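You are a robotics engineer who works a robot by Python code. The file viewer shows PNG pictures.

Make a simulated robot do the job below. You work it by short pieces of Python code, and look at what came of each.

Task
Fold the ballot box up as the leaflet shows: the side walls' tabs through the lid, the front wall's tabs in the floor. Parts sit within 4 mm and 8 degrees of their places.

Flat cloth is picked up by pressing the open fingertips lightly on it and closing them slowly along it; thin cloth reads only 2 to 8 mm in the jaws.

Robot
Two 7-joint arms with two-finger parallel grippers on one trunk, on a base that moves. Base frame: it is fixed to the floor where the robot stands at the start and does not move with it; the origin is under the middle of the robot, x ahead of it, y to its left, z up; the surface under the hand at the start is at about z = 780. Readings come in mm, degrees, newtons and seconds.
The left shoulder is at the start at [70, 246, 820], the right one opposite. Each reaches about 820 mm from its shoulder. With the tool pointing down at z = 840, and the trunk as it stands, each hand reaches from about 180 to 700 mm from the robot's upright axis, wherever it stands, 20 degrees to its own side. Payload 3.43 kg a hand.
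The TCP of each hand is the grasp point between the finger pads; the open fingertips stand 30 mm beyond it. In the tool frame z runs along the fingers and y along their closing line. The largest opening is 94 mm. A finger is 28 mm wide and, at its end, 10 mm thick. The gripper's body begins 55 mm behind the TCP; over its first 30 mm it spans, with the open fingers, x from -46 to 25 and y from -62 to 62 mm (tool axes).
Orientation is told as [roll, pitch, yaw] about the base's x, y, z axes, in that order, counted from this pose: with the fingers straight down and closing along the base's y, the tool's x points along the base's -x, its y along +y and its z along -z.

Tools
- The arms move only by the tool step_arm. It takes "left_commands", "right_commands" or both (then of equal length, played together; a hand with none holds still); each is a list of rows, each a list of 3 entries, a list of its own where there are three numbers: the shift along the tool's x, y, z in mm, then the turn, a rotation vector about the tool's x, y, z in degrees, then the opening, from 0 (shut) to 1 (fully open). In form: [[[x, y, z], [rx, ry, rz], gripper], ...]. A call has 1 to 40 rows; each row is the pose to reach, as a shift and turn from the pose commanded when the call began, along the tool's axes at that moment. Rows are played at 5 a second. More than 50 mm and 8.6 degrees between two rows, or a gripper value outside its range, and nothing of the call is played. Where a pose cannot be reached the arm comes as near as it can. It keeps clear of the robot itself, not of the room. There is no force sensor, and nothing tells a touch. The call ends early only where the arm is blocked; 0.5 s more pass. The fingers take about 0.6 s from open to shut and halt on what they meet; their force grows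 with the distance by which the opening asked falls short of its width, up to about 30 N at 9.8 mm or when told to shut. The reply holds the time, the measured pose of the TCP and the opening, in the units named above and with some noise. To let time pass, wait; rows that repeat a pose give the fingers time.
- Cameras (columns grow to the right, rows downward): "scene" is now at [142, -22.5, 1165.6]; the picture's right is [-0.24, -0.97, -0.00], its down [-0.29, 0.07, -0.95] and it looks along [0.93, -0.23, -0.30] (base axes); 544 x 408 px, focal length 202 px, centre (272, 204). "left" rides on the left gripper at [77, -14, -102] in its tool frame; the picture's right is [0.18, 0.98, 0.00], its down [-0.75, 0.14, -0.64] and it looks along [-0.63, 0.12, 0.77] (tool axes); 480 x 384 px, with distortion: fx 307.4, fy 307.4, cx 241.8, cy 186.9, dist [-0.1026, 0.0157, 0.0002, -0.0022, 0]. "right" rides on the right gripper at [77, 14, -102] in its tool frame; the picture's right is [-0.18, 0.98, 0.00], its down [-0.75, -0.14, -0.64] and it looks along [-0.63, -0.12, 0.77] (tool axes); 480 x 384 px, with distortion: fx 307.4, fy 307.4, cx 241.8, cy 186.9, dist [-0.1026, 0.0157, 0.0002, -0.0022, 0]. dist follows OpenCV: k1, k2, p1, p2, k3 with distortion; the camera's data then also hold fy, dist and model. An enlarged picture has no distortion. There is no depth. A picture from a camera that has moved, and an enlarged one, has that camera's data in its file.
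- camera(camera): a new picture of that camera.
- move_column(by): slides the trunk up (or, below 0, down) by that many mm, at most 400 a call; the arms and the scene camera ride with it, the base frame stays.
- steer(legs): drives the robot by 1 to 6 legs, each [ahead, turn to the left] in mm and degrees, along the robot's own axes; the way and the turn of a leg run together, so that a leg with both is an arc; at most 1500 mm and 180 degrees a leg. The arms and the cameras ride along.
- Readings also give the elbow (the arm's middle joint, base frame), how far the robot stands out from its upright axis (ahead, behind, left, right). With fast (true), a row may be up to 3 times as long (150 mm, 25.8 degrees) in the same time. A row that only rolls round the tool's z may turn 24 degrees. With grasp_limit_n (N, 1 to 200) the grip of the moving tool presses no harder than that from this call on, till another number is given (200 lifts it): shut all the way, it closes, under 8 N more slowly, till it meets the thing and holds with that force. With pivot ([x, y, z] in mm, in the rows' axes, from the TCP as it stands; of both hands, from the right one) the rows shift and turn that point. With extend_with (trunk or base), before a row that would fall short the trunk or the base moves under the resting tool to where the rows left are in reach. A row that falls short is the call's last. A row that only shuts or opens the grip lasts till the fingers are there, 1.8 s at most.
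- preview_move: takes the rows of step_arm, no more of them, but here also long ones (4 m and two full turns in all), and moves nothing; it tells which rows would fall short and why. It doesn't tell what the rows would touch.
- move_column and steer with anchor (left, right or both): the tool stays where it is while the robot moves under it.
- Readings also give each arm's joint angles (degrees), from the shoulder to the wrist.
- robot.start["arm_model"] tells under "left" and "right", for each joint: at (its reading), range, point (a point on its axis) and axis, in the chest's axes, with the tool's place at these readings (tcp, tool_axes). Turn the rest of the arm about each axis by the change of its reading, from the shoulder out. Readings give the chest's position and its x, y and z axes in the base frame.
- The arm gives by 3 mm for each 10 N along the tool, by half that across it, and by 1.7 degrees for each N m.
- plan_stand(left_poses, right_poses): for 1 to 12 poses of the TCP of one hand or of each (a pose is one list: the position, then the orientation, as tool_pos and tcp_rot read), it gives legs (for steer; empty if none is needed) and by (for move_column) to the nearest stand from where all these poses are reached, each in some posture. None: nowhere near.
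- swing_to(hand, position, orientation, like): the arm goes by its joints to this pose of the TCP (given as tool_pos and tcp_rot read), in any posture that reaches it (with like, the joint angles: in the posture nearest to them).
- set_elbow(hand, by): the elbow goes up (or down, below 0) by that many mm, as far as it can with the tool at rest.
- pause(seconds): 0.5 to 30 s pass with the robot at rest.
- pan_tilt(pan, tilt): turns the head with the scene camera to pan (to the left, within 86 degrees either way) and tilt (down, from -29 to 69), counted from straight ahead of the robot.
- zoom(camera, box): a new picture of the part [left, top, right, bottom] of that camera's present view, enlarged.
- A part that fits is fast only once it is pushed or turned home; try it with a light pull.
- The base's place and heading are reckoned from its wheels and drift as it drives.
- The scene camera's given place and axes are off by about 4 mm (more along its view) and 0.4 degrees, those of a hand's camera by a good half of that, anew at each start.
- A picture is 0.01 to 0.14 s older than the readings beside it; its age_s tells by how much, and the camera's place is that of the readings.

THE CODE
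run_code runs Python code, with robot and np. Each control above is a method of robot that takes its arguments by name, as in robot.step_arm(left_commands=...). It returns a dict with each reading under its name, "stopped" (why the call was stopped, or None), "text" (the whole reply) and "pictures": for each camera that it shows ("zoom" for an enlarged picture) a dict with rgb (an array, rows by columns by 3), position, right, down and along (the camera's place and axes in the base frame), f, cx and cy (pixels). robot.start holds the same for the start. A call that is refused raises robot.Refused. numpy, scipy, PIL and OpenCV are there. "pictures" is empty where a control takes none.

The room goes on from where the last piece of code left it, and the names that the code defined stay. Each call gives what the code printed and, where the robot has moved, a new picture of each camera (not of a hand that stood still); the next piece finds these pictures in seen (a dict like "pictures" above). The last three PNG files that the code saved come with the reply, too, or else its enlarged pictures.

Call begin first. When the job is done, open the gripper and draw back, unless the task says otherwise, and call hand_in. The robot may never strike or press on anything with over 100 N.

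Request:
begin()

```text
The code runs in /workdir/runs/start0.
t: 0.0
left_tool_pos: [490.5, 27.9, 1025.1]
left_tcp_rot: [0.1, -0.1, 0.0]
left_grip_width: 93.8
left_joint angles: [148.6, -12.7, 30.8, 31.2, 59.1, -154.8, 95.6]
left_elbow: [235.5, 168.3, 1043.5]
right_tool_pos: [475.4, -329.5, 1029.5]
right_tcp_rot: [0.0, 0.0, 0.0]
right_grip_width: 93.9
right_joint angles: [165.7, 3.6, -10.3, 58.1, 50.6, -136.7, 40.4]
right_elbow: [170.8, -270.3, 1090.7]
trunk travel left (down, up): [-400.0, 440.0]
robot x, y, heading: [-0.3, -0.9, -0.3]
stands out: [540.0, 272.0, 311.0, 392.0]
chest position: [-0.1, -0.9, 821.3]
chest axes: [[1.0, 0.0, -0.0001], [0.0, 1.0, 0.0001], [0.0001, -0.0001, 1.0]]
head pan, tilt: [-13.7, 17.6]
at 0 s; pictures: scene, right, left
```

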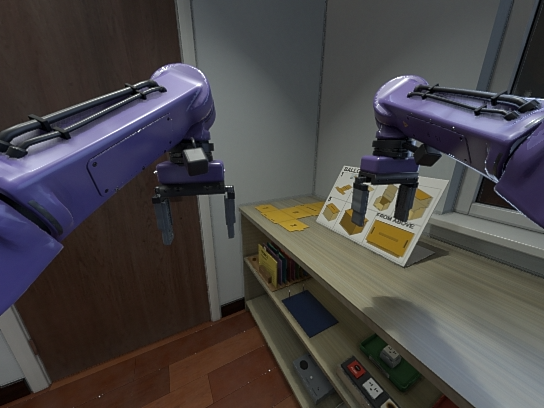

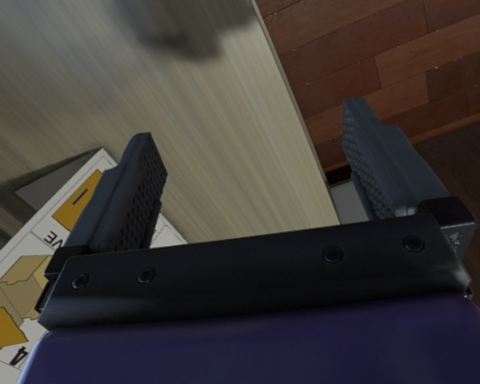

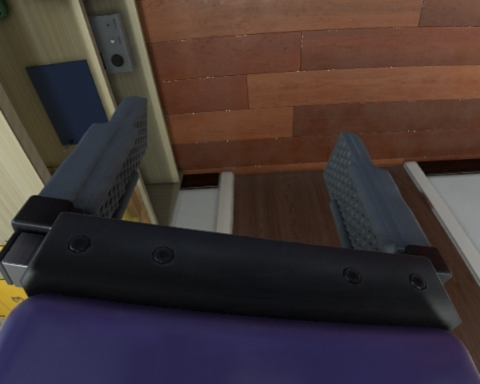

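```python
import time
print(robot.start.keys())
print(robot.start['arm_model'])
r=robot.zoom(camera='scene',box=[310,155,460,275])
from PIL import Image
Image.fromarray(r['pictures']['zoom']['rgb']).save('a.png')
r=robot.zoom(camera='scene',box=[240,180,340,255])
Image.fromarray(r['pictures']['zoom']['rgb']).save('b.png')
print(r['text'])
print({k:v for k,v in r['pictures']['zoom'].items() if k!='rgb'})
```

```text
dict_keys(['stopped', 'text', 't', 'left_tool_pos', 'left_tcp_rot', 'left_grip_width', 'left_joint angles', 'left_elbow', 'right_tool_pos', 'right_tcp_rot', 'right_grip_width', 'right_joint angles', 'right_elbow', 'trunk travel left (down, up)', 'robot x, y, heading', 'stands out', 'chest position', 'chest axes', 'head pan, tilt', 'pictures', 'arm_model'])
{'left': {'at': [148.6, -12.74, 30.84, 31.23, 59.12, -154.76, 95.61], 'range': [[-66.0, 170.0], [-23.0, 147.0], [-147.0, 147.0], [2.0, 144.0], [-164.0, 164.0], [-164.0, 164.0], [-172.0, 172.0]], 'point': [[69.9, 177.2, 0.1], [69.9, 246.4, 0.1], [114.0, 227.2, 72.4], [237.0, 167.7, 225.0], [311.6, 129.1, 297.6], [489.9, 27.3, 395.4], [490.1, 27.3, 340.4]], 'axis': [[0.0, -1.0, 0.0001], [-0.8536, 0.0001, 0.5209], [-0.5081, 0.2204, -0.8326], [0.5362, 0.8375, -0.1055], [-0.784, 0.4477, -0.43], [-0.8629, 0.0846, 0.4982], [-0.0023, 0.0004, 1.0]], 'slides': [False, False, False, False, False, False, False], 'tcp': [490.4, 27.2, 205.4], 'tool_axes': [[-1.0, -0.0002, -0.0023], [-0.0002, 1.0, -0.0004], [0.0023, -0.0004, -1.0]]}, 'right': {'at': [165.69, 3.55, -10.31, 58.11, 50.65, -136.65, 40.41], 'range': [[-66.0, 170.0], [-23.0, 147.0], [-147.0, 147.0], [2.0, 144.0], [-164.0, 164.0], [-164.0, 164.0], [-172.0, 172.0]], 'point': [[69.9, -177.0, 0.1], [69.9, -246.2, 0.1], [91.3, -251.6, 84.1], [169.5, -269.4, 272.6],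 [261.1, -287.9, 332.6], [474.3, -329.8, 399.7], [474.3, -329.8, 344.7]], 'axis': [[0.0, -1.0, 0.0001], [0.969, 0.0, -0.247], [0.2466, -0.0619, 0.9672], [0.1885, 0.982, 0.0148], [0.9374, -0.1844, 0.2954], [0.5614, -0.6594, -0.5], [0.0003, -0.0001, -1.0]], 'slides': [False, False, False, False, False, False, False], 'tcp': [474.4, -329.9, 209.7], 'tool_axes': [[-1.0, 0.0001, -0.0003], [0.0001, 1.0, -0.0001], [0.0003, -0.0001, -1.0]]}}
5.44 times; it has an f, cx and cy of its own
{'position': array([ 142. ,  -22.5, 1165.6]), 'right': array([-2.369e-01, -9.715e-01, -1.000e-04]), 'down': array([-0.2946,  0.0719, -0.9529]), 'along': array([ 0.9258, -0.2257, -0.3032]), 'f': 1099.6, 'cx': 174.1, 'cy': 130.6, 'age_s': 0.033}
at 0 s; pictures: a.png, b.png
```

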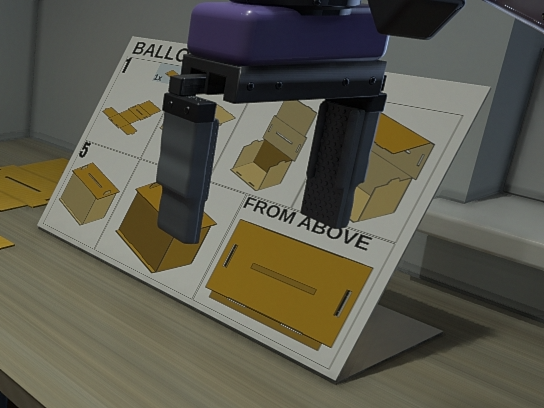

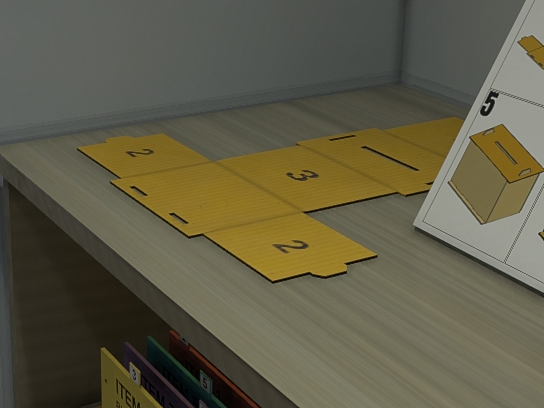

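```python
import cv2, json
from scipy.spatial.transform import Rotation as Rot
np.set_printoptions(precision=1,suppress=True,linewidth=160)
def save(p,name,scale=1):
    im=p['rgb'] if isinstance(p,dict) else p
    im=np.ascontiguousarray(im).astype(np.uint8)
    if scale!=1: im=cv2.resize(im,None,fx=scale,fy=scale,interpolation=cv2.INTER_CUBIC)
    Image.fromarray(im).save(name)
def ray(p,u,v):
    if 'dist' in p and p.get('dist') is not None:
        K=np.array([[p['f'],0,p['cx']],[0,p.get('fy',p['f']),p['cy']],[0,0,1.]])
        x,y=cv2.undistortPoints(np.array([[[u,v]]],float),K,np.array(p['dist'],float))[0,0]
    else:
        x=(u-p['cx'])/p['f'];y=(v-p['cy'])/p['f']
    d=np.array(p['along'])+x*np.array(p['right'])+y*np.array(p['down'])
    return np.array(p['position'],float),d/np.linalg.norm(d)
def hit(p,u,v,z=780):
    o,d=ray(p,u,v); return o+d*(z-o[2])/d[2]
def proj(p,P):
    P=np.atleast_2d(np.array(P,float))-np.array(p['position'])
    x=P@np.array(p['right']);y=P@np.array(p['down']);z=P@np.array(p['along'])
    x=x/z;y=y/z
    if p.get('dist') is not None:
        k1,k2,p1,p2,k3=p['dist'];r2=x*x+y*y
        f=1+k1*r2+k2*r2*r2+k3*r2**3
        x,y=x*f+2*p1*x*y+p2*(r2+2*x*x),y*f+p1*(r2+2*y*y)+2*p2*x*y
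    return np.stack([p['cx']+p['f']*x,p['cy']+p.get('fy',p['f'])*y],1)
def tri(obs):
    A=np.zeros((3,3));b=np.zeros(3)
    for p,u,v in obs:
        o,d=ray(p,u,v);M=np.eye(3)-np.outer(d,d);A+=M;b+=M@o
    X=np.linalg.solve(A,b)
    return X,[float(np.linalg.norm(proj(p,X)[0]-[u,v])) for p,u,v in obs]
pz=r['pictures']['zoom']
for n,(u,v) in dict(a=(78,149),b=(110,182),c=(190,236),d=(272,281),e=(377,255),f=(302,211),g=(209,161),h=(160,133),cnr=(0,147),cnr2=(402,83),edge=(290,408),leaf=(414,225)).items(): print(n,hit(pz,u,v))
ps=robot.start['pictures']['scene']
for uv in [(240,208),(370,325),(460,400),(404,266),(446,252),(544,290)]: print(uv,hit(ps,*uv))
print({k:v for k,v in robot.start['pictures']['left'].items() if k!='rgb'})
r=robot.pan_tilt(pan=-70,tilt=30); print(r['text']); 
r=robot.camera(camera='scene');save(r['pictures']['scene'],'a.png',1.5)
r=robot.pan_tilt(pan=60,tilt=30); r=robot.camera(camera='scene');save(r['pictures']['scene'],'b.png',1.5)
r=robot.pan_tilt(pan=-10,tilt=45); 
```

```text
a [1279.7 -191.2  780. ]
b [1168.6 -206.2  780. ]
c [1015.9 -250.1  780. ]
d [ 910.8 -291.4  780. ]
e [ 938.3 -394.8  780. ]
f [1048.6 -367.3  780. ]
g [1206.9 -320.3  780. ]
h [1314.4 -291.7  780. ]
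cnr [1307.  -108.5  780. ]
cnr2 [1451.2 -655.7  780. ]
edge [ 728.3 -242.4  780. ]
leaf [ 992.1 -454.6  780. ]
(240, 208) [1288.4 -106.9  780. ]
(370, 325) [ 422. -311.  780.]
(460, 400) [ 273.9 -355.4  780. ]
(404, 266) [ 582.7 -565.1  780. ]
(446, 252) [ 616.6 -783.4  780. ]
(544, 290) [ 404.  -839.9  780. ]
{'position': array([ 412.4,   13.4, 1127.7]), 'right': array([-0.2,  1. , -0. ]), 'down': array([0.8, 0.1, 0.6]), 'along': array([ 0.6,  0.1, -0.8]), 'f': 307.4, 'cx': 241.8, 'cy': 186.9, 'fy': 307.4, 'dist': array([-0.1,  0. ,  0. , -0. ,  0. ]), 'model': 'radial', 'age_s': 0.042}
t: 1.7
left_tool_pos: [490.5, 27.9, 1025.1]
left_tcp_rot: [0.1, -0.1, 0.0]
left_grip_width: 93.8
left_joint angles: [148.6, -12.7, 30.8, 31.2, 59.1, -154.8, 95.6]
left_elbow: [235.5, 168.3, 1043.5]
right_tool_pos: [475.3, -329.5, 1029.5]
right_tcp_rot: [0.0, 0.0, 0.0]
right_grip_width: 93.9
right_joint angles: [165.7, 3.6, -10.3, 58.1, 50.6, -136.7, 40.4]
right_elbow: [170.8, -270.3, 1090.7]
trunk travel left (down, up): [-400.0, 440.0]
robot x, y, heading: [-0.3, -0.9, -0.3]
stands out: [540.0, 272.0, 311.0, 392.0]
chest position: [-0.1, -0.9, 821.3]
chest axes: [[1.0, 0.0, -0.0001], [0.0, 1.0, 0.0001], [0.0001, -0.0001, 1.0]]
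head pan, tilt: [-70.1, 29.9]
at 6 s; pictures: scene, a.png, b.png
```

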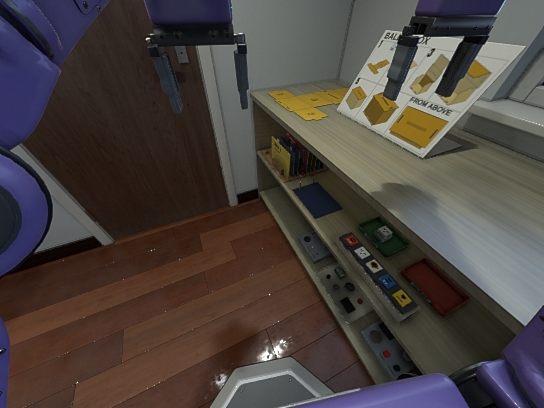

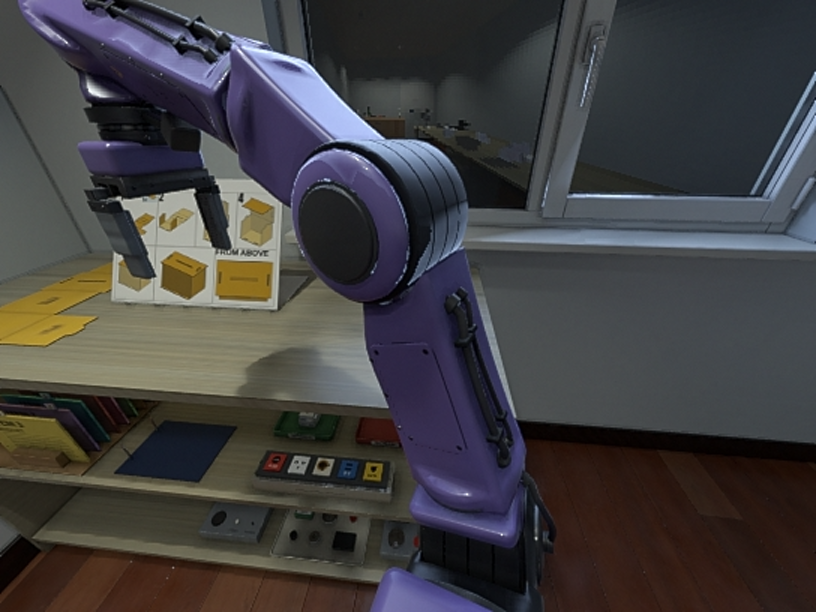

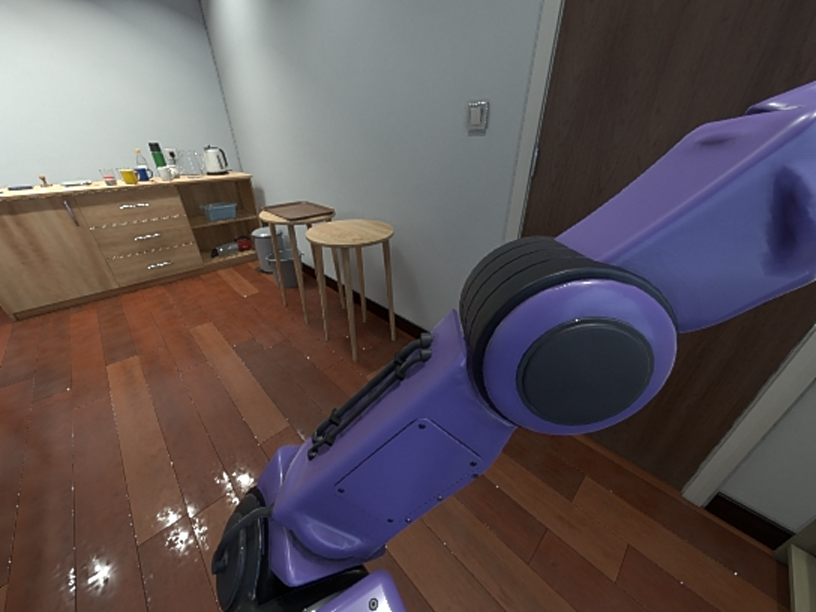

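```python
R0=np.diag([-1.,1,-1])
def rpy2R(rpy): return Rot.from_euler('xyz',rpy,degrees=True).as_matrix()@R0
def R2rpy(R): return Rot.from_matrix(R@R0.T).as_euler('xyz',degrees=True)
S={'last':r}
CMD={}
GRIP={'left':1.0,'right':1.0}
def meas(h,r=None):
    r=r or S['last']; return np.array(r[h+'_tool_pos'],float),rpy2R(r[h+'_tcp_rot'])
def sync(hs=('left','right')):
    for h in hs: CMD[h]=meas(h)
sync()
from scipy.spatial.transform import Slerp
def interp(p0,Ra,p1,Rb,n):
    rv=Rot.from_matrix(Rb@Ra.T).as_rotvec()
    return [(p0+(p1-p0)*k/n,Rot.from_rotvec(rv*k/n).as_matrix()@Ra) for k in range(1,n+1)]
def rows_for(h,poses):
    p0,Ra=CMD[h];rows=[]
    for p,R,g in poses:
        rows.append([[float(x) for x in Ra.T@(p-p0)],[float(x) for x in Rot.from_matrix(Ra.T@R).as_rotvec(degrees=True)],float(g)])
    return rows
def play(left=None,right=None,verbose=True,**kw):
    d={h:ps for h,ps in (('left',left),('right',right)) if ps}
    n=max(len(v) for v in d.values())
    for h in d: d[h]=list(d[h])+[d[h][-1]]*(n-len(d[h]))
    for i in range(0,n,40):
        args={h+'_commands':rows_for(h,d[h][i:i+40]) for h in d}
        r=robot.step_arm(**args,**kw);S['last']=r
        for h in d:
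            p,R,g=d[h][min(i+39,n-1)];CMD[h]=(p.copy(),R.copy());GRIP[h]=g
        if r['stopped']:
            print('STOPPED',r['stopped']);print(r['text']); sync(d.keys()); return r
    if verbose:
        for h in d:
            p,R=meas(h);print(h,'at',p,'err',p-CMD[h][0],'rot err %.1f'%np.degrees(Rot.from_matrix(R@CMD[h][1].T).magnitude()),'grip',r[h+'_grip_width'],'q',np.round(r[h+'_joint angles']))
    return r
def path(h,wps,step=30,rstep=7,start=None):
    p0,Ra=start or CMD[h];g0=GRIP[h];out=[]
    for w in wps:
        p,R,g=(list(w)+[None,None])[:3]
        p=p0 if p is None else np.array(p,float);R=Ra if R is None else R;g=g0 if g is None else g
        n=max(1,int(np.ceil(np.linalg.norm(p-p0)/step)),int(np.ceil(np.degrees(Rot.from_matrix(R@Ra.T).magnitude())/rstep)))
        out+=[(a,b,g) for a,b in interp(p0,Ra,p,R,n)]
        p0,Ra,g0=p,R,g
    return out
def go(h,p=None,R=None,g=None,step=30,rstep=7,**kw):
    return play(**{h:path(h,[(p,R,g)],step,rstep)},**kw)
def cam(c,name=None,scale=1):
    p=robot.camera(camera=c)['pictures'][c]
    if name: save(p,name,scale)
    return p
def zoom(c,box,name=None,scale=1):
    p=robot.zoom(camera=c,box=[int(b) for b in box])['pictures']['zoom']
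    if name: save(p,name,scale)
    return p
go('right',CMD['right'][0]+[0,0,170])
S['last']=robot.pan_tilt(pan=-40,tilt=18)
p=cam('scene')
print(proj(p,[[992,-455,780],[583,-565,780]]))
```

```text
right at [ 473.9 -329.8 1075.1] err [  -1.4   -0.3 -124.4] rot err 0.5 grip 93.9 q [ 160.    3.  -13.   41.   76. -164.   62.]
[[219.6 220.6]
 [295.8 245.4]]
at 8 s; pictures: scene, right
```

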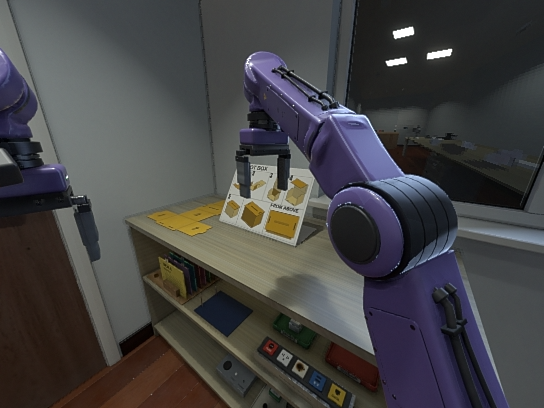

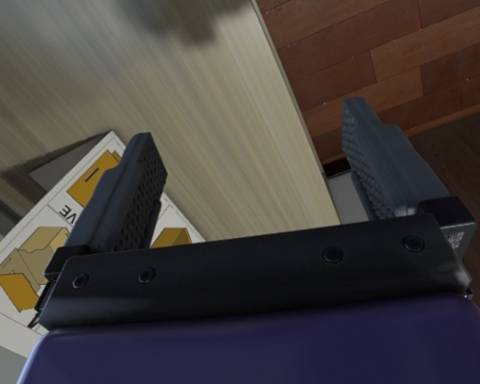

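```python
print(S['last']['text'])
sync()
print(robot.preview_move(right_commands=rows_for('right',[(CMD['right'][0]+[0,0,200],R0,1)]))['text'])
r=go('right',CMD['right'][0]+[-130,-130,-60]);print(r['text']);print(r.keys())
p=zoom('scene',[205,150,335,250],'a.png',2)
```

```text
t: 8.3
left_tool_pos: [490.7, 27.8, 1024.9]
left_tcp_rot: [0.1, -0.1, 0.0]
left_grip_width: 93.8
left_joint angles: [148.4, -12.8, 30.9, 30.9, 59.4, -155.2, 96.0]
left_elbow: [237.7, 165.5, 1043.9]
right_tool_pos: [474.1, -329.8, 1075.2]
right_tcp_rot: [0.1, -0.4, -0.1]
right_grip_width: 93.9
right_joint angles: [159.4, 3.2, -13.0, 40.9, 75.9, -163.6, 61.6]
right_elbow: [200.7, -266.8, 1081.3]
trunk travel left (down, up): [-400.0, 440.0]
robot x, y, heading: [-0.3, -0.9, -0.3]
stands out: [541.0, 272.0, 311.0, 391.0]
chest position: [-0.1, -0.9, 821.0]
chest axes: [[1.0, 0.0, -0.0001], [0.0, 1.0, 0.0001], [0.0001, -0.0001, 1.0]]
head pan, tilt: [-40.0, 18.0]
right hand would fall short: row 1 (row 1: joint 6 at its end (1 is at the shoulder); short by 199.0 mm and 0.0 degrees; the last pose is in reach with the trunk moved by 250.0 mm; with extend_with the robot looks for a place from which the rows are in reach)
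right at [ 342.8 -461.3 1015. ] err [-1.3 -1.5 -0.2] rot err 0.1 grip 93.9 q [ 170.  -11.  -55.   80.   61. -129.   -5.]
t: 10.3
left_tool_pos: [490.6, 27.7, 1025.0]
left_tcp_rot: [0.1, -0.1, 0.0]
left_grip_width: 93.8
left_joint angles: [148.6, -12.7, 30.8, 31.3, 59.0, -154.6, 95.4]
left_elbow: [237.7, 167.7, 1045.7]
right_tool_pos: [342.8, -461.3, 1015.0]
right_tcp_rot: [0.2, -0.5, -0.1]
right_grip_width: 93.9
right_joint angles: [170.3, -10.6, -55.0, 79.8, 61.0, -128.7, -4.9]
right_elbow: [135.1, -213.9, 1101.9]
right joints allow a turn about the tool's z of: [180.0, -160.0]
trunk travel left (down, up): [-400.0, 440.0]
robot x, y, heading: [-0.3, -0.9, -0.3]
stands out: [540.0, 272.0, 311.0, 523.0]
chest position: [-0.2, -0.9, 821.6]
chest axes: [[1.0, 0.0, 0.0], [0.0, 1.0, 0.0002], [0.0, -0.0002, 1.0]]
head pan, tilt: [-40.0, 18.0]
dict_keys(['stopped', 'text', 't', 'left_tool_pos', 'left_tcp_rot', 'left_grip_width', 'left_joint angles', 'left_elbow', 'right_tool_pos', 'right_tcp_rot', 'right_grip_width', 'right_joint angles', 'right_elbow', "right joints allow a turn about the tool's z of", 'trunk travel left (down, up)', 'robot x, y, heading', 'stands out', 'chest position', 'chest axes', 'head pan, tilt', 'pictures'])
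at 10 s; pictures: scene, right, a.png
```

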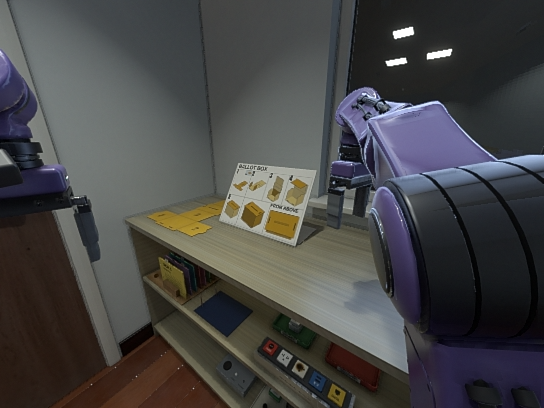

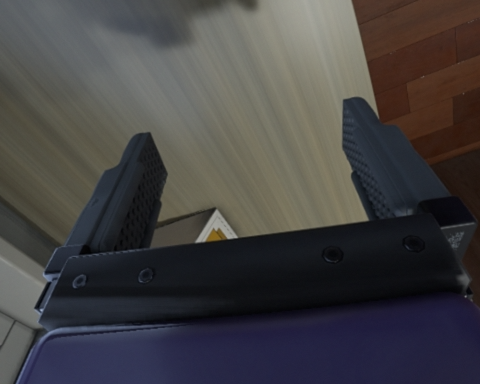

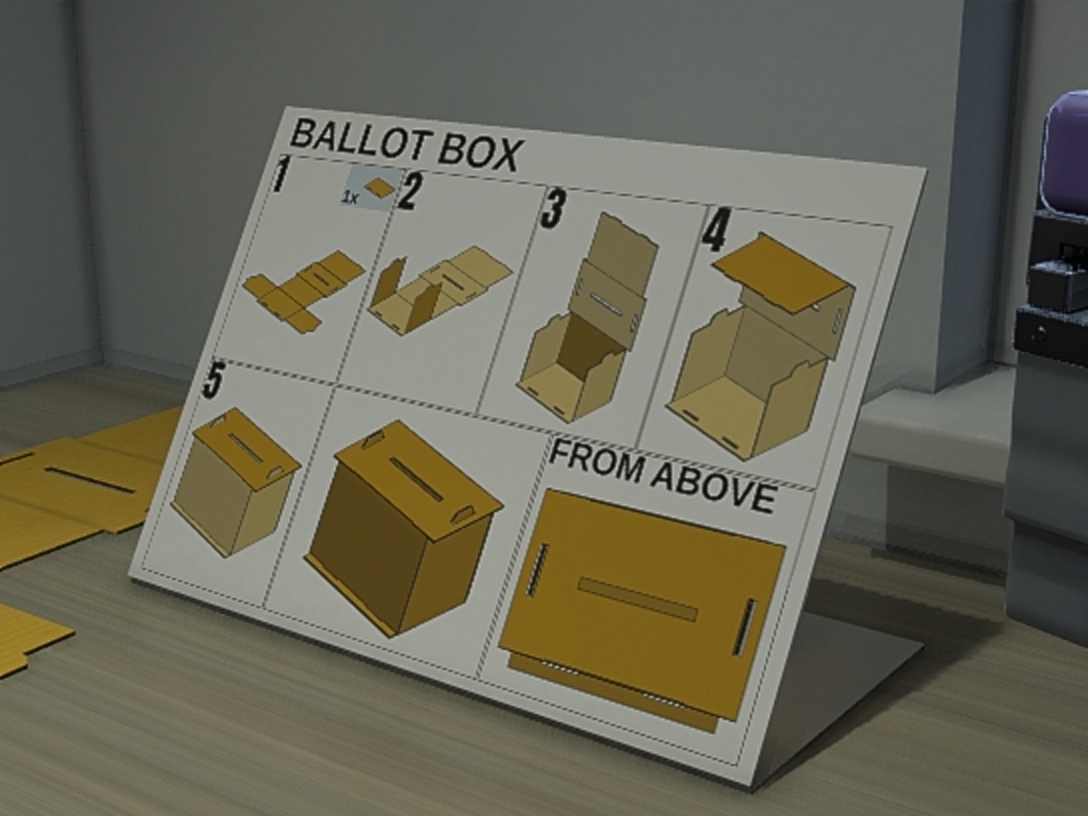

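```python
p=zoom('scene',[228,166,272,199],'a.png',2)
p=zoom('scene',[262,170,316,210],'b.png',2)
p=zoom('scene',[220,193,270,231],'c.png',2)
```

```text
at 10 s; pictures: a.png, b.png, c.png
```

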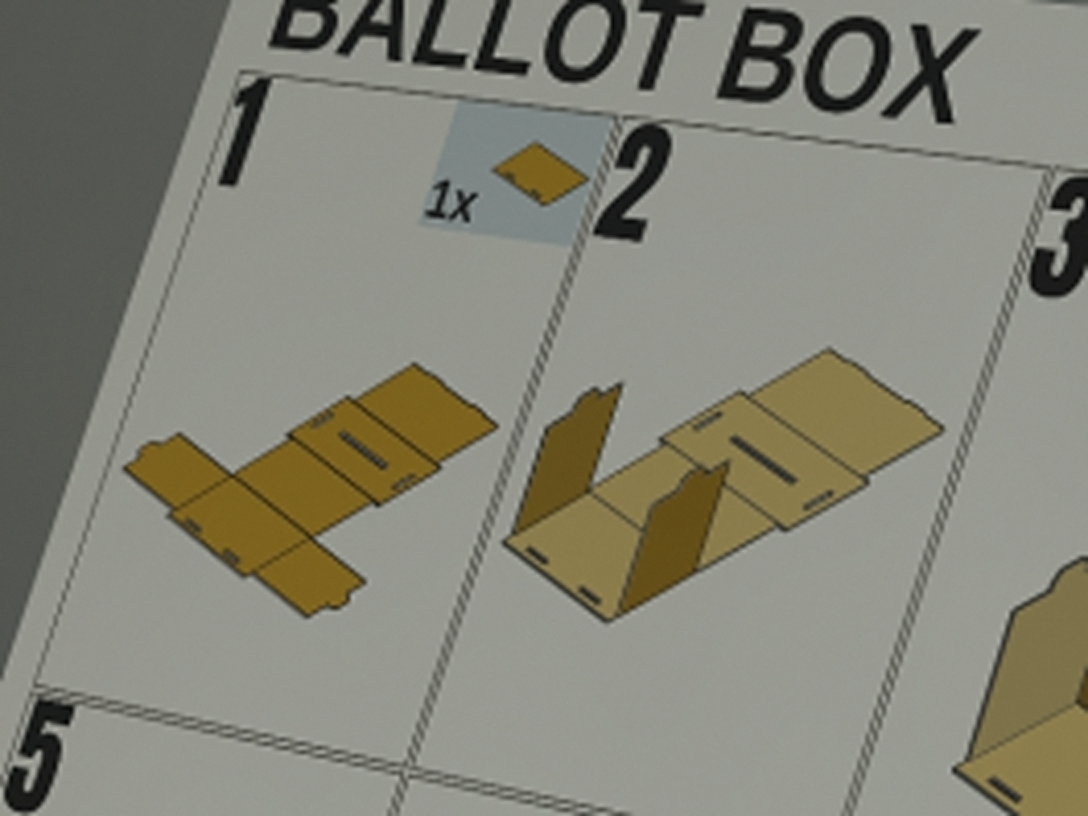

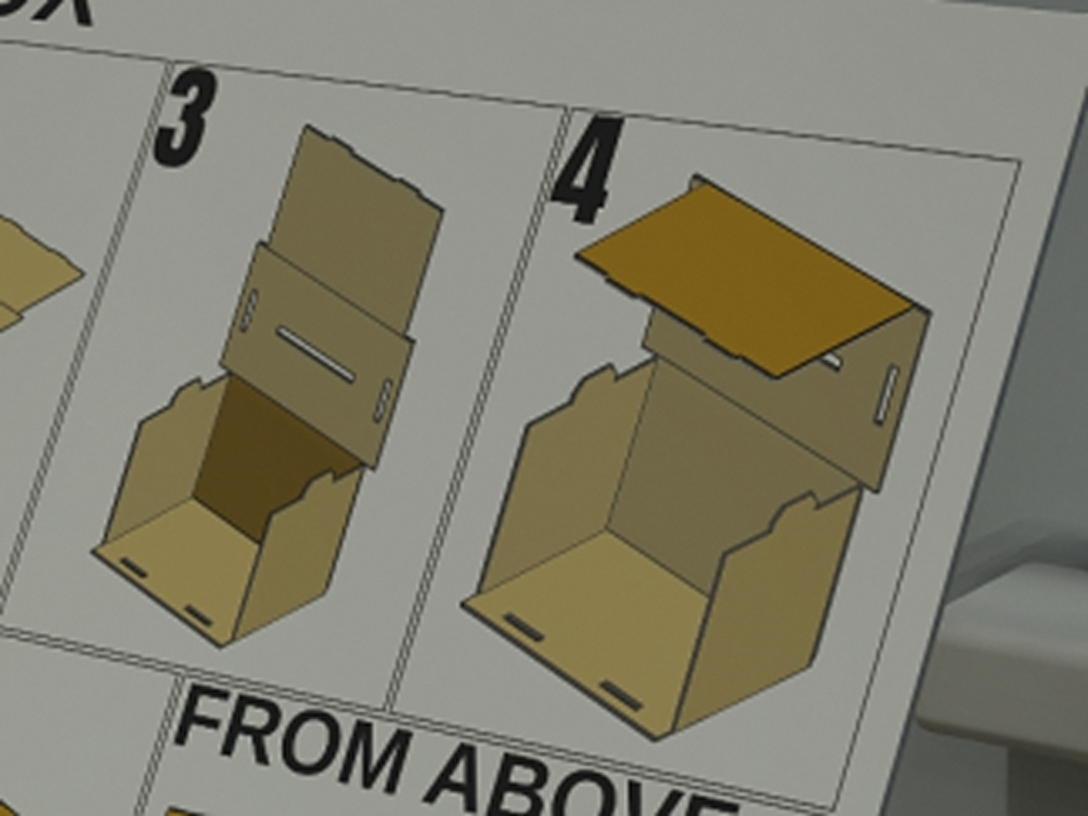

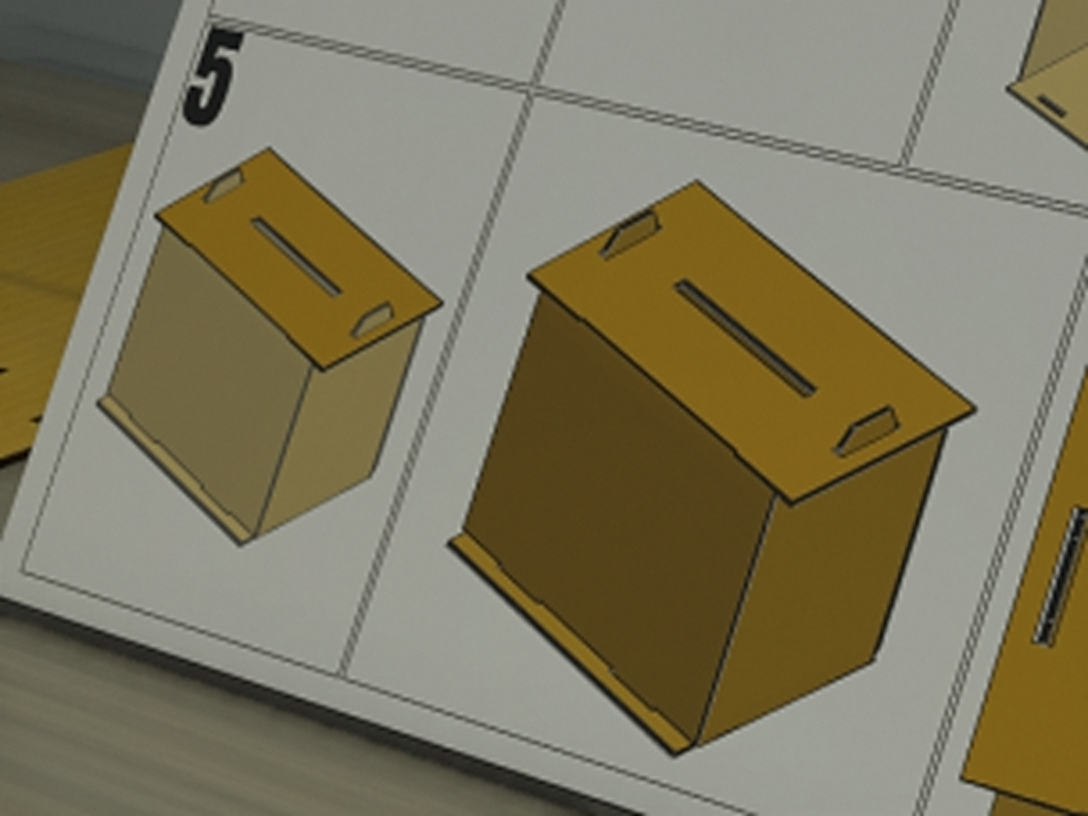

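```python
AM=robot.start['arm_model']
def fk(h,q):
    m=AM[h];R=np.eye(3);t=np.zeros(3);pts=[]
    for i in range(7):
        a=np.array(m['axis'][i]);a=a/np.linalg.norm(a);p=np.array(m['point'][i])
        pts.append(R@p+t)
        Ri=Rot.from_rotvec(a*np.radians(q[i]-m['at'][i])).as_matrix()
        t=R@(p-Ri@p)+t;R=R@Ri
    return R@np.array(m['tcp'])+t,R@np.array(m['tool_axes']).T,np.array(pts)
for h in ('left','right'):
    print(fk(h,S['last'][h+'_joint angles']))
    print('zero',fk(h,[0,0,0,0,0,0,0]))
S['last']=robot.move_column(by=250);sync()
S['last']=robot.pan_tilt(pan=-86,tilt=45)
p1=cam('scene','a.png',2)
S['last']=robot.pan_tilt(pan=-20,tilt=40)
p2=cam('scene','b.png',2)
print(S['last']['text'])
```

```text
(array([490.7,  27.5, 205.2]), array([[-1.,  0.,  0.],
       [ 0.,  1., -0.],
       [-0., -0., -1.]]), array([[ 69.9, 177.2,   0.1],
       [ 69.9, 246.4,   0.1],
       [114. , 227.3,  72.4],
       [237. , 167.9, 225. ],
       [311.7, 129.3, 297.6],
       [490.2,  27.6, 395.2],
       [490.4,  27.6, 340.2]]))
zero (array([  69.9,  246.4, -813.8]), array([[-1.,  0.,  0.],
       [ 0.,  1.,  0.],
       [-0.,  0., -1.]]), array([[  69.9,  177.2,    0.1],
       [  69.9,  246.4,    0.1],
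       [  69.9,  246.3,  -86.8],
       [  40.3,  246.3, -289.4],
       [  69.9,  246.3, -396.4],
       [  69.9,  246.3, -623.8],
       [  69.9,  246.4, -678.8]]))
(array([ 343. , -461.1,  194.6]), array([[-1.,  0.,  0.],
       [ 0.,  1.,  0.],
       [-0.,  0., -1.]]), array([[  69.9, -177. ,    0.1],
       [  69.9, -246.2,    0.1],
       [  84.3, -230.2,   84.3],
       [ 135.4, -216.8,  282.2],
       [ 202.4, -288.5,  334.1],
       [ 341.4, -461.3,  384.6],
       [ 341.8, -461.2,  329.6]]))
zero (array([  70. , -246.5, -813.8]), array([[-1., -0., -0.],
       [-0.,  1., -0.],
       [ 0., -0., -1.]]), array([[  69.9, -177. ,    0.1],
       [  69.9, -246.2,    0.1],
       [  69.9, -246.2,  -86.7],
       [  40.3, -246.2, -289.4],
       [  70. , -246.3, -396.4],
       [  69.9, -246.3, -623.8],
       [  69.9, -246.3, -678.8]]))
t: 17.3
left_tool_pos: [490.6, 27.1, 1275.5]
left_tcp_rot: [0.1, -0.1, 0.0]
left_grip_width: 93.8
left_joint angles: [148.7, -12.8, 30.6, 31.3, 59.3, -154.6, 95.4]
left_elbow: [239.5, 164.8, 1294.0]
right_tool_pos: [342.5, -460.9, 1264.6]
right_tcp_rot: [0.1, -0.4, -0.1]
right_grip_width: 93.9
right_joint angles: [169.7, -11.0, -55.9, 79.8, 61.8, -129.0, -5.3]
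right_elbow: [136.2, -214.4, 1355.9]
trunk travel left (down, up): [-650.0, 190.0]
robot x, y, heading: [-0.3, -0.9, -0.3]
stands out: [540.0, 272.0, 311.0, 523.0]
chest position: [0.5, 0.9, 1070.2]
chest axes: [[1.0, 0.0, -0.0001], [0.0, 1.0, 0.0001], [0.0001, -0.0001, 1.0]]
head pan, tilt: [-20.1, 40.0]
at 17 s; pictures: scene, right, left, a.png, b.png
```

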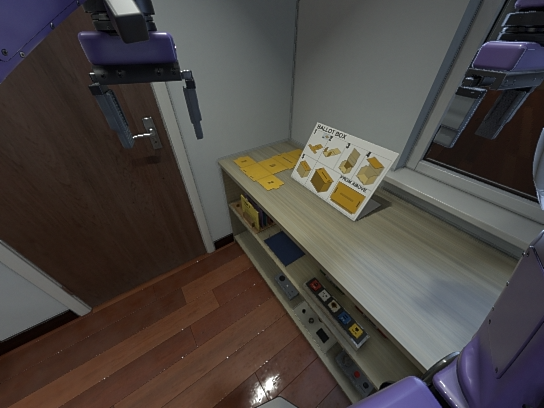

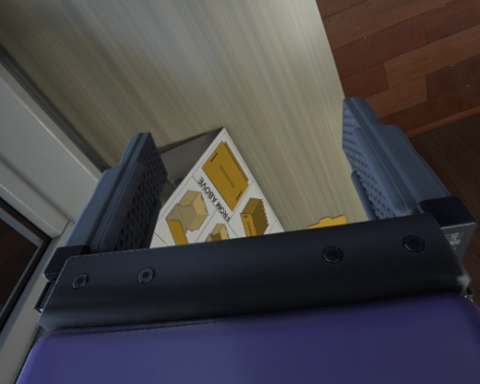

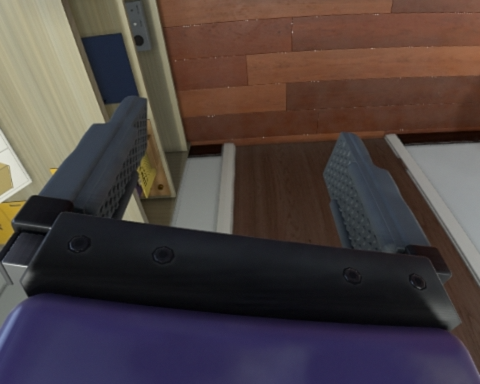

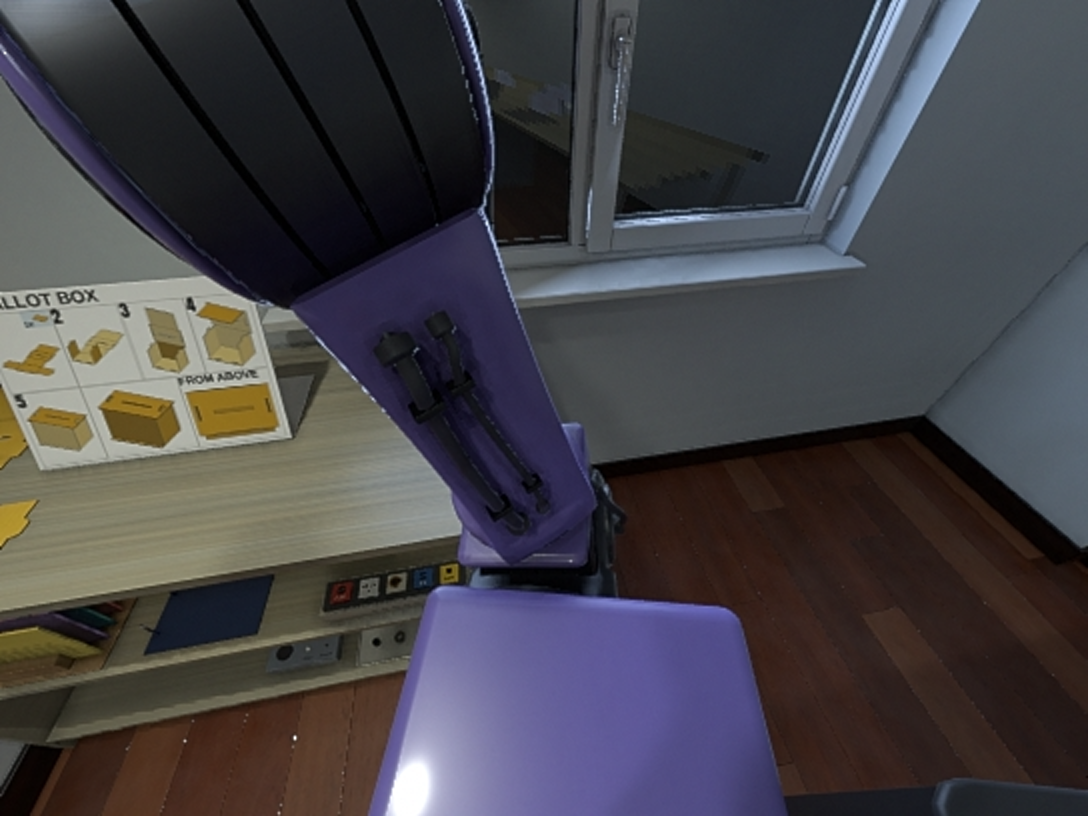

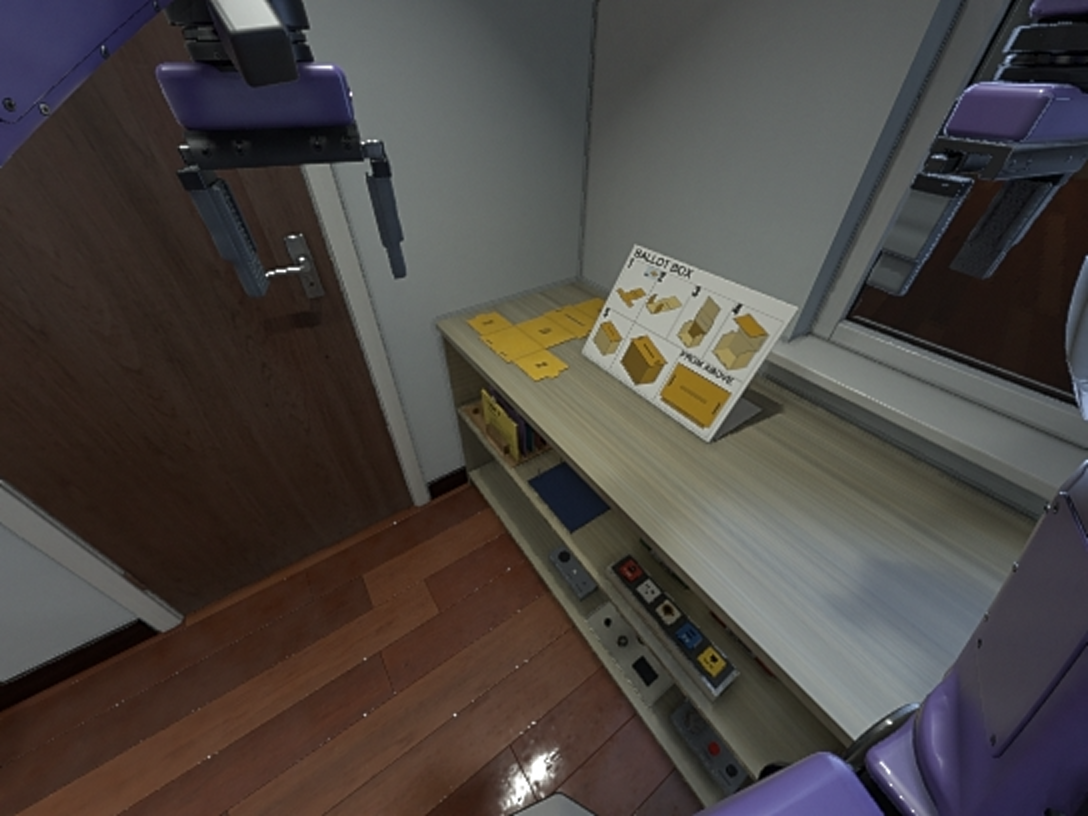

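```python
pz2=zoom('scene',[210,130,310,205],'a.png',2)
for n,(u,v) in dict(cl=(435,320),cb=(581,279),fr=(850,733),lfl=(582,353),lfr=(709,442),lbr=(780,408),bk=(1030,517)).items(): print(n,hit(p2,u/2,v/2))
print('wall foot',[hit(p2,u/2,v/2,0) for u,v in [(430,502),(0,715),(185,622),(470,482)]])
print('leaf top', tri([(p2,635/2,245/2),(seen['scene'] if False else ps,344,166)]), tri([(p2,798/2,306/2),(ps,449,180.5)]))
print('leaf bot', tri([(p2,582/2,353/2),(pz,414,225)]), tri([(p2,709/2,442/2),(ps,404,266)]))
print('wall foot back',[hit(p1,u/2,v/2,0) for u,v in [(605,477),(915,431),(1078,560)]])
```

```text
cl [1320.1 -103.3  780. ]
cb [1456.9 -662.3  780. ]
fr [ 118.2 -409.6  780. ]
lfl [ 987.7 -455.2  780. ]
lfr [ 578.9 -562.8  780. ]
lbr [ 614.8 -787.5  780. ]
bk [ 231.8 -971.4  780. ]
wall foot [array([1266.9,   59.1,    0. ]), array([ 946.3, 1287.1,    0. ]), array([1059. ,  875.6,    0. ]), array([1314.5, -119.7,    0. ])]
leaf top (array([1022.8, -597.7, 1043.7]), [0.050872865368883566, 0.0493211737061613]) (array([ 621. , -711.4, 1043.4]), [0.2818938394568216, 0.40743066431902253])
leaf bot (array([ 982.9, -451.4,  783.9]), [0.22126464001267013, 1.3968463805847475]) (array([ 575. , -556.8,  786.2]), [0.19842408869912576, 0.2944552291422953])
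wall foot back [array([ -125.3, -1068.3,     0. ]), array([-1538.9, -1421. ,     0. ]), array([-1759.3,  -833.2,     0. ])]
at 17 s; pictures: a.png
```

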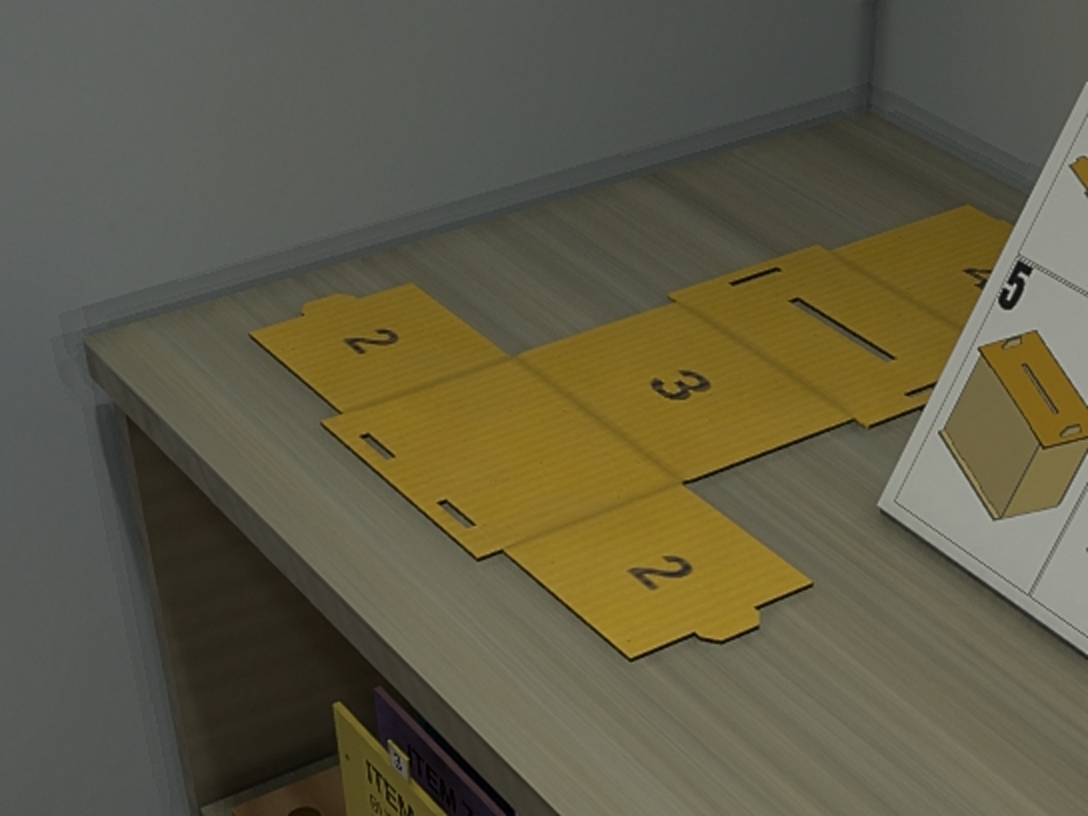

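```python
CO=np.array([1320.,-103.,0]);CA=-75.7
RC=Rot.from_euler('z',CA,degrees=True).as_matrix()
def W(P): return np.array(P,float)@RC.T+CO
def C(P): return (np.array(P,float)-CO)@RC
def basec():
    x,y,a=S['last']['robot x, y, heading'];p=C([x,y,0]);return np.array([p[0],p[1],a-CA])
def steer(legs,**kw):
    r=robot.steer(legs=legs,**kw);S['last']=r;sync()
    print('stopped',r['stopped'],'base C',basec(),'out',r['stands out']);return r
def drive_to(X,Y,A,back=False):
    b=basec();d=np.array([X,Y])-b[:2];L=np.linalg.norm(d);a=np.degrees(np.arctan2(d[1],d[0]))
    if back: a+=180;L=-L
    w=lambda t:float((t+180)%360-180)
    return steer([[0,w(a-b[2])],[float(L),0],[0,w(A-a)]])
print(basec())
r=drive_to(-620,-740,90)
S['last']=robot.pan_tilt(pan=-60,tilt=40)
```

```text
[ -425.  -1254.2    75.4]
stopped None base C [-623.3 -748.9   90.5] out [540.0, 272.0, 312.0, 523.0]
at 25 s; pictures: scene, right, left
```

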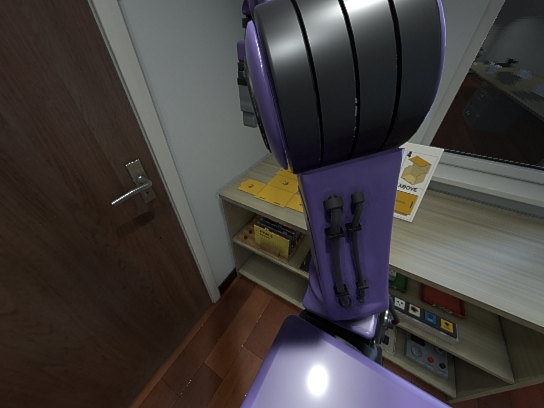

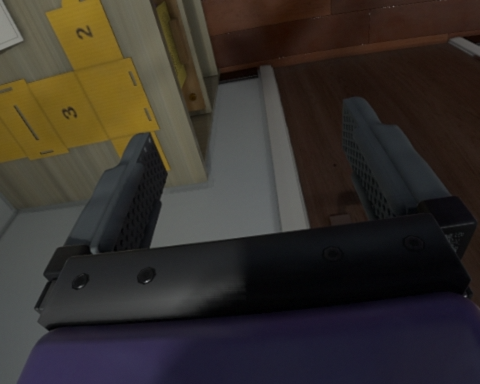

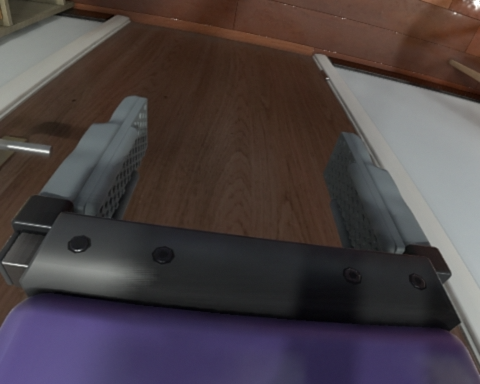

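```python
from scipy.optimize import least_squares
def unit(v): v=np.array(v,float);return v/np.linalg.norm(v)
def RT(z,x):
    z=unit(z);x=np.array(x,float);x=unit(x-z*(x@z));return np.stack([x,np.cross(z,x),z],1)
def rot(ax,deg): return Rot.from_rotvec(unit(ax)*np.radians(deg)).as_matrix()
def meas(h,r=None):
    r=r or S['last']; return C(r[h+'_tool_pos']),RC.T@rpy2R(r[h+'_tcp_rot'])
sync()
def toC(p):
    q=dict(p);q['position']=C(p['position'])
    for k in ('right','down','along'): q[k]=np.array(p[k])@RC
    return q
def cam(c,name=None,scale=1):
    p=toC(robot.camera(camera=c)['pictures'][c])
    if name: save(p,name,scale)
    return p
def zoom(c,box,name=None,scale=1):
    p=toC(robot.zoom(camera=c,box=[int(round(b)) for b in box])['pictures']['zoom'])
    if name: save(p,name,scale)
    return p
def chest():
    r=S['last'];return C(r['chest position']),RC.T@np.array(r['chest axes']).T
def stand(X,Y,A,Z): return np.array([X,Y,Z],float),rot([0,0,1],A)
def rodr(a,t):
    K=np.array([[0,-a[2],a[1]],[a[2],0,-a[0]],[-a[1],a[0],0]]);return np.eye(3)+np.sin(t)*K+(1-np.cos(t))*K@K
AX={h:[unit(a) for a in AM[h]['axis']] for h in AM};PT={h:np.array(AM[h]['point']) for h in AM}
def fkj(h,q):
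    m=AM[h];R=np.eye(3);t=np.zeros(3);pts=[];axs=[]
    for i in range(7):
        a=AX[h][i];p=PT[h][i];pts.append(R@p+t);axs.append(R@a)
        Ri=rodr(a,np.radians(q[i]-m['at'][i]));t=R@(p-Ri@p)+t;R=R@Ri
    p=R@np.array(m['tcp'])+t;pts=np.array(pts);axs=np.array(axs)
    J=np.vstack([np.cross(axs,p-pts).T/200,axs.T])
    return p,R@np.array(m['tool_axes']).T,pts,J
def ik(h,p,R,q0,ch=None,it=60,center=0.0):
    cp,cR=ch or chest();p=cR.T@(np.array(p)-cp);R=cR.T@R
    lim=np.array(AM[h]['range']);q=np.array(q0,float)
    for k in range(it):
        a,Ra,pts,J=fkj(h,q)
        e=np.r_[(p-a)/200,Rot.from_matrix(R@Ra.T).as_rotvec()]
        if np.linalg.norm(e)<1e-3 and (center==0 or k>30): break
        Jm=J.copy()
        for _ in range(3):
            Ji=Jm.T@np.linalg.inv(Jm@Jm.T+2e-3*np.eye(6));dq=Ji@e
            if center and k<30:
                x=(q-lim.mean(1))/(np.diff(lim)[:,0]/2);dq+=(np.eye(7)-Ji@Jm)@(-center*x**5)
            dq=np.degrees(dq);dq*=min(1,20/np.abs(dq).max())
            bad=((q+dq<lim[:,0])&(q<=lim[:,0]+1e-6))|((q+dq>lim[:,1])&(q>=lim[:,1]-1e-6))
            if not bad.any(): break
            Jm[:,bad]=0
        q=np.clip(q+dq,lim[:,0],lim[:,1])
    return q,np.linalg.norm(e),pts@cR.T+cp
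def margin(h,q): lim=np.array(AM[h]['range']);return min((q-lim[:,0]).min(),(lim[:,1]-q).min())
def ikall(h,p,R,ch=None,n=24,show=6):
    lim=np.array(AM[h]['range']);rng=np.random.default_rng(0);out=[]
    for i in range(n):
        q,e,pts=ik(h,p,R,rng.uniform(lim[:,0],lim[:,1])*0.8,ch,it=70,center=0.5)
        if e<3e-3 and all(np.abs(q-o[1]).max()>20 for o in out): out.append((margin(h,q),q,pts))
    out.sort(key=lambda o:-o[0])
    for m,q,pts in out[:show]: print('  m%.0f'%m,np.round(q),'elbow',np.round(pts[3]),'wrist',np.round(pts[5]))
    return out
def swing(h,p,R,like=None):
    kw={} if like is None else {'like':[float(x) for x in like]}
    r=robot.swing_to(hand=h,position=[float(x) for x in W(p)],orientation=[float(x) for x in R2rpy(RC@R)],**kw);S['last']=r
    sync([h]);print('swing',r['stopped'],CMD[h][0],'q',np.round(r[h+'_joint angles']),'elbow',C(r[h+'_elbow']));return r
def play(left=None,right=None,verbose=True,**kw):
    d={h:ps for h,ps in (('left',left),('right',right)) if ps}
    n=max(len(v) for v in d.values())
    for h in d: d[h]=list(d[h])+[d[h][-1]]*(n-len(d[h]))
    for i in range(0,n,40):
        args={h+'_commands':rows_for(h,d[h][i:i+40]) for h in d}
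        r=robot.step_arm(**args,**kw);S['last']=r
        for h in d:
            p,R,g=d[h][min(i+39,n-1)];CMD[h]=(p.copy(),R.copy());GRIP[h]=g
        extra=[l for l in r['text'].split('\n') if not any(l.startswith(k) for k in ('t:','left_','right_','trunk tr','robot x','stands out','chest','head','left joints allow','right joints allow'))]
        if extra: print('NOTE',extra)
        big=[h for h in d if np.linalg.norm(meas(h)[0]-CMD[h][0])>12]
        if r['stopped'] or big:
            print('STOPPED',r['stopped'],[(h,meas(h)[0],meas(h)[0]-CMD[h][0],np.round(r[h+'_joint angles'])) for h in d]); sync(d.keys()); raise RuntimeError('stopped')
    if verbose:
        for h in d:
            p,R=meas(h);print(h,'at',p,'err',p-CMD[h][0],'roterr',Rot.from_matrix(R@CMD[h][1].T).as_rotvec(degrees=True),'grip',r[h+'_grip_width'],'q',np.round(r[h+'_joint angles']),'elb',np.round(C(r[h+'_elbow'])))
    return r
def prev(h,poses):
    t=robot.preview_move(**{h+'_commands':rows_for(h,poses[:40])})['text'];print(t);return t
print(CMD,chest())
pr=toC(seen['right']);psc=toC(seen['scene'])
print('right end',hit(psc,531,377),hit(psc,543,330))
DOWN=[0,0,-1]
for x in ([0,-1,0],[-1,0,0]):
    print(x);ikall('right',[110,-240,815],RT(DOWN,x))
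for x in ([0,-1,0],[0,1,0]):
    print('horiz',x);ikall('right',[-30,-240,783],RT([1,0,0],x))
    print('left');ikall('left',[-30,-240,783],RT([1,0,0],x))
```

```text
{'left': (array([-652. , -256.8, 1275.5]), array([[ 0., -1., -0.],
       [-1., -0., -0.],
       [ 0.,  0., -1.]])), 'right': (array([-162.1, -398.6, 1265.8]), array([[ 0., -1., -0.],
       [-1., -0.,  0.],
       [-0.,  0., -1.]]))} (array([-620.6, -748. , 1070.2]), array([[-0., -1.,  0.],
       [ 1., -0.,  0.],
       [-0.,  0.,  1.]]))
right end [ -158.8 -1112.    780. ] [  -12.1 -1171.4   780. ]
[0, -1, 0]
[-1, 0, 0]
horiz [0, -1, 0]
  m51 [  96.   28.    8.   71.  -85. -107.   97.] elbow [-245. -415. 1068.] wrist [-220. -240.  783.]
  m32 [  96.   14.  -11.   71.   54.   91. -140.] elbow [-305. -393. 1069.] wrist [-220. -240.  783.]
  m28 [ 93.   5. -22.  71. -64. -81.  91.] elbow [-343. -386. 1059.] wrist [-220. -240.  783.]
  m26 [  92.    3.  -25.   71.   75.   78. -135.] elbow [-353. -386. 1055.] wrist [-220. -240.  783.]
  m14 [ 45.  54. 108.  71. -60. 134. 158.] elbow [-159. -530.  941.] wrist [-220. -240.  783.]
left
horiz [0, 1, 0]
  m50 [ 96.  27.   7.  71.  29. 106.  30.] elbow [-248. -414. 1069.] wrist [-220. -240.  783.]
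  m38 [ 96.  15.  -9.  71. -73. -92. -86.] elbow [-301. -394. 1070.] wrist [-220. -240.  783.]
  m35 [ 81.  49.  49.  71. -20. 129.   1.] elbow [-172. -473. 1020.] wrist [-220. -240.  783.]
  m30 [ 94.   7. -19.  71.  66.  83.  44.] elbow [-334. -387. 1062.] wrist [-220. -240.  783.]
  m30 [ 62.  55.  81.  71. -44. 134. -13.] elbow [-157. -506.  978.] wrist [-220. -240.  783.]
left
at 25 s; pictures: none, as the robot has not moved
```

```python
Rv=RT([0.7,0.15,-0.7],[0,0,1])
o=ikall('right',[40,-260,980],Rv)
print(S['last']['right_joint angles'])
print(hit(psc,455,397,0),hit(psc,531,378,0))
```

```text
m53 [ 93.  86.  94.  91.  10. 110.  46.] elbow [ -89. -622. 1075.] wrist [ -93. -289. 1113.]
  m53 [ 115.   86.   70.   91.  -99. -108.  -63.] elbow [ -89. -623. 1082.] wrist [ -93. -289. 1113.]
  m51 [119.  85.  65.  91.  13. 108.  48.] elbow [ -89. -623. 1084.] wrist [ -93. -289. 1113.]
  m28 [142.  10. -40.  91. -30. -28. -97.] elbow [-308. -485. 1280.] wrist [ -93. -289. 1113.]
  m23 [ 132.    0.  -52.   91.   13.  -24. -131.] elbow [-353. -449. 1251.] wrist [ -93. -289. 1113.]
  m20 [150.  21. -31.  91. 107.  38.  81.] elbow [-260. -521. 1288.] wrist [ -93. -289. 1113.]
[169.7, -10.9, -55.8, 79.6, 61.7, -129.0, -5.2]
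[   48.3 -1357.8     0. ] [  339.6 -1706.8     0. ]
at 25 s; pictures: none, as the robot has not moved
```

```python
ps_=path('right',[([40,-260,980],Rv,1)])
prev('right',ps_)
play(right=ps_)
pA=cam('right','a.png',2)
```

```text
every row is in reach
right at [  40.8 -260.9  980. ] err [ 0.8 -0.9  0. ] roterr [ 0.  -0.2  0.1] grip 93.9 q [ 136.    3.  -48.   92.   -1.  -23. -120.] elb [-342. -457. 1262.]
at 29 s; pictures: scene, right, a.png
```

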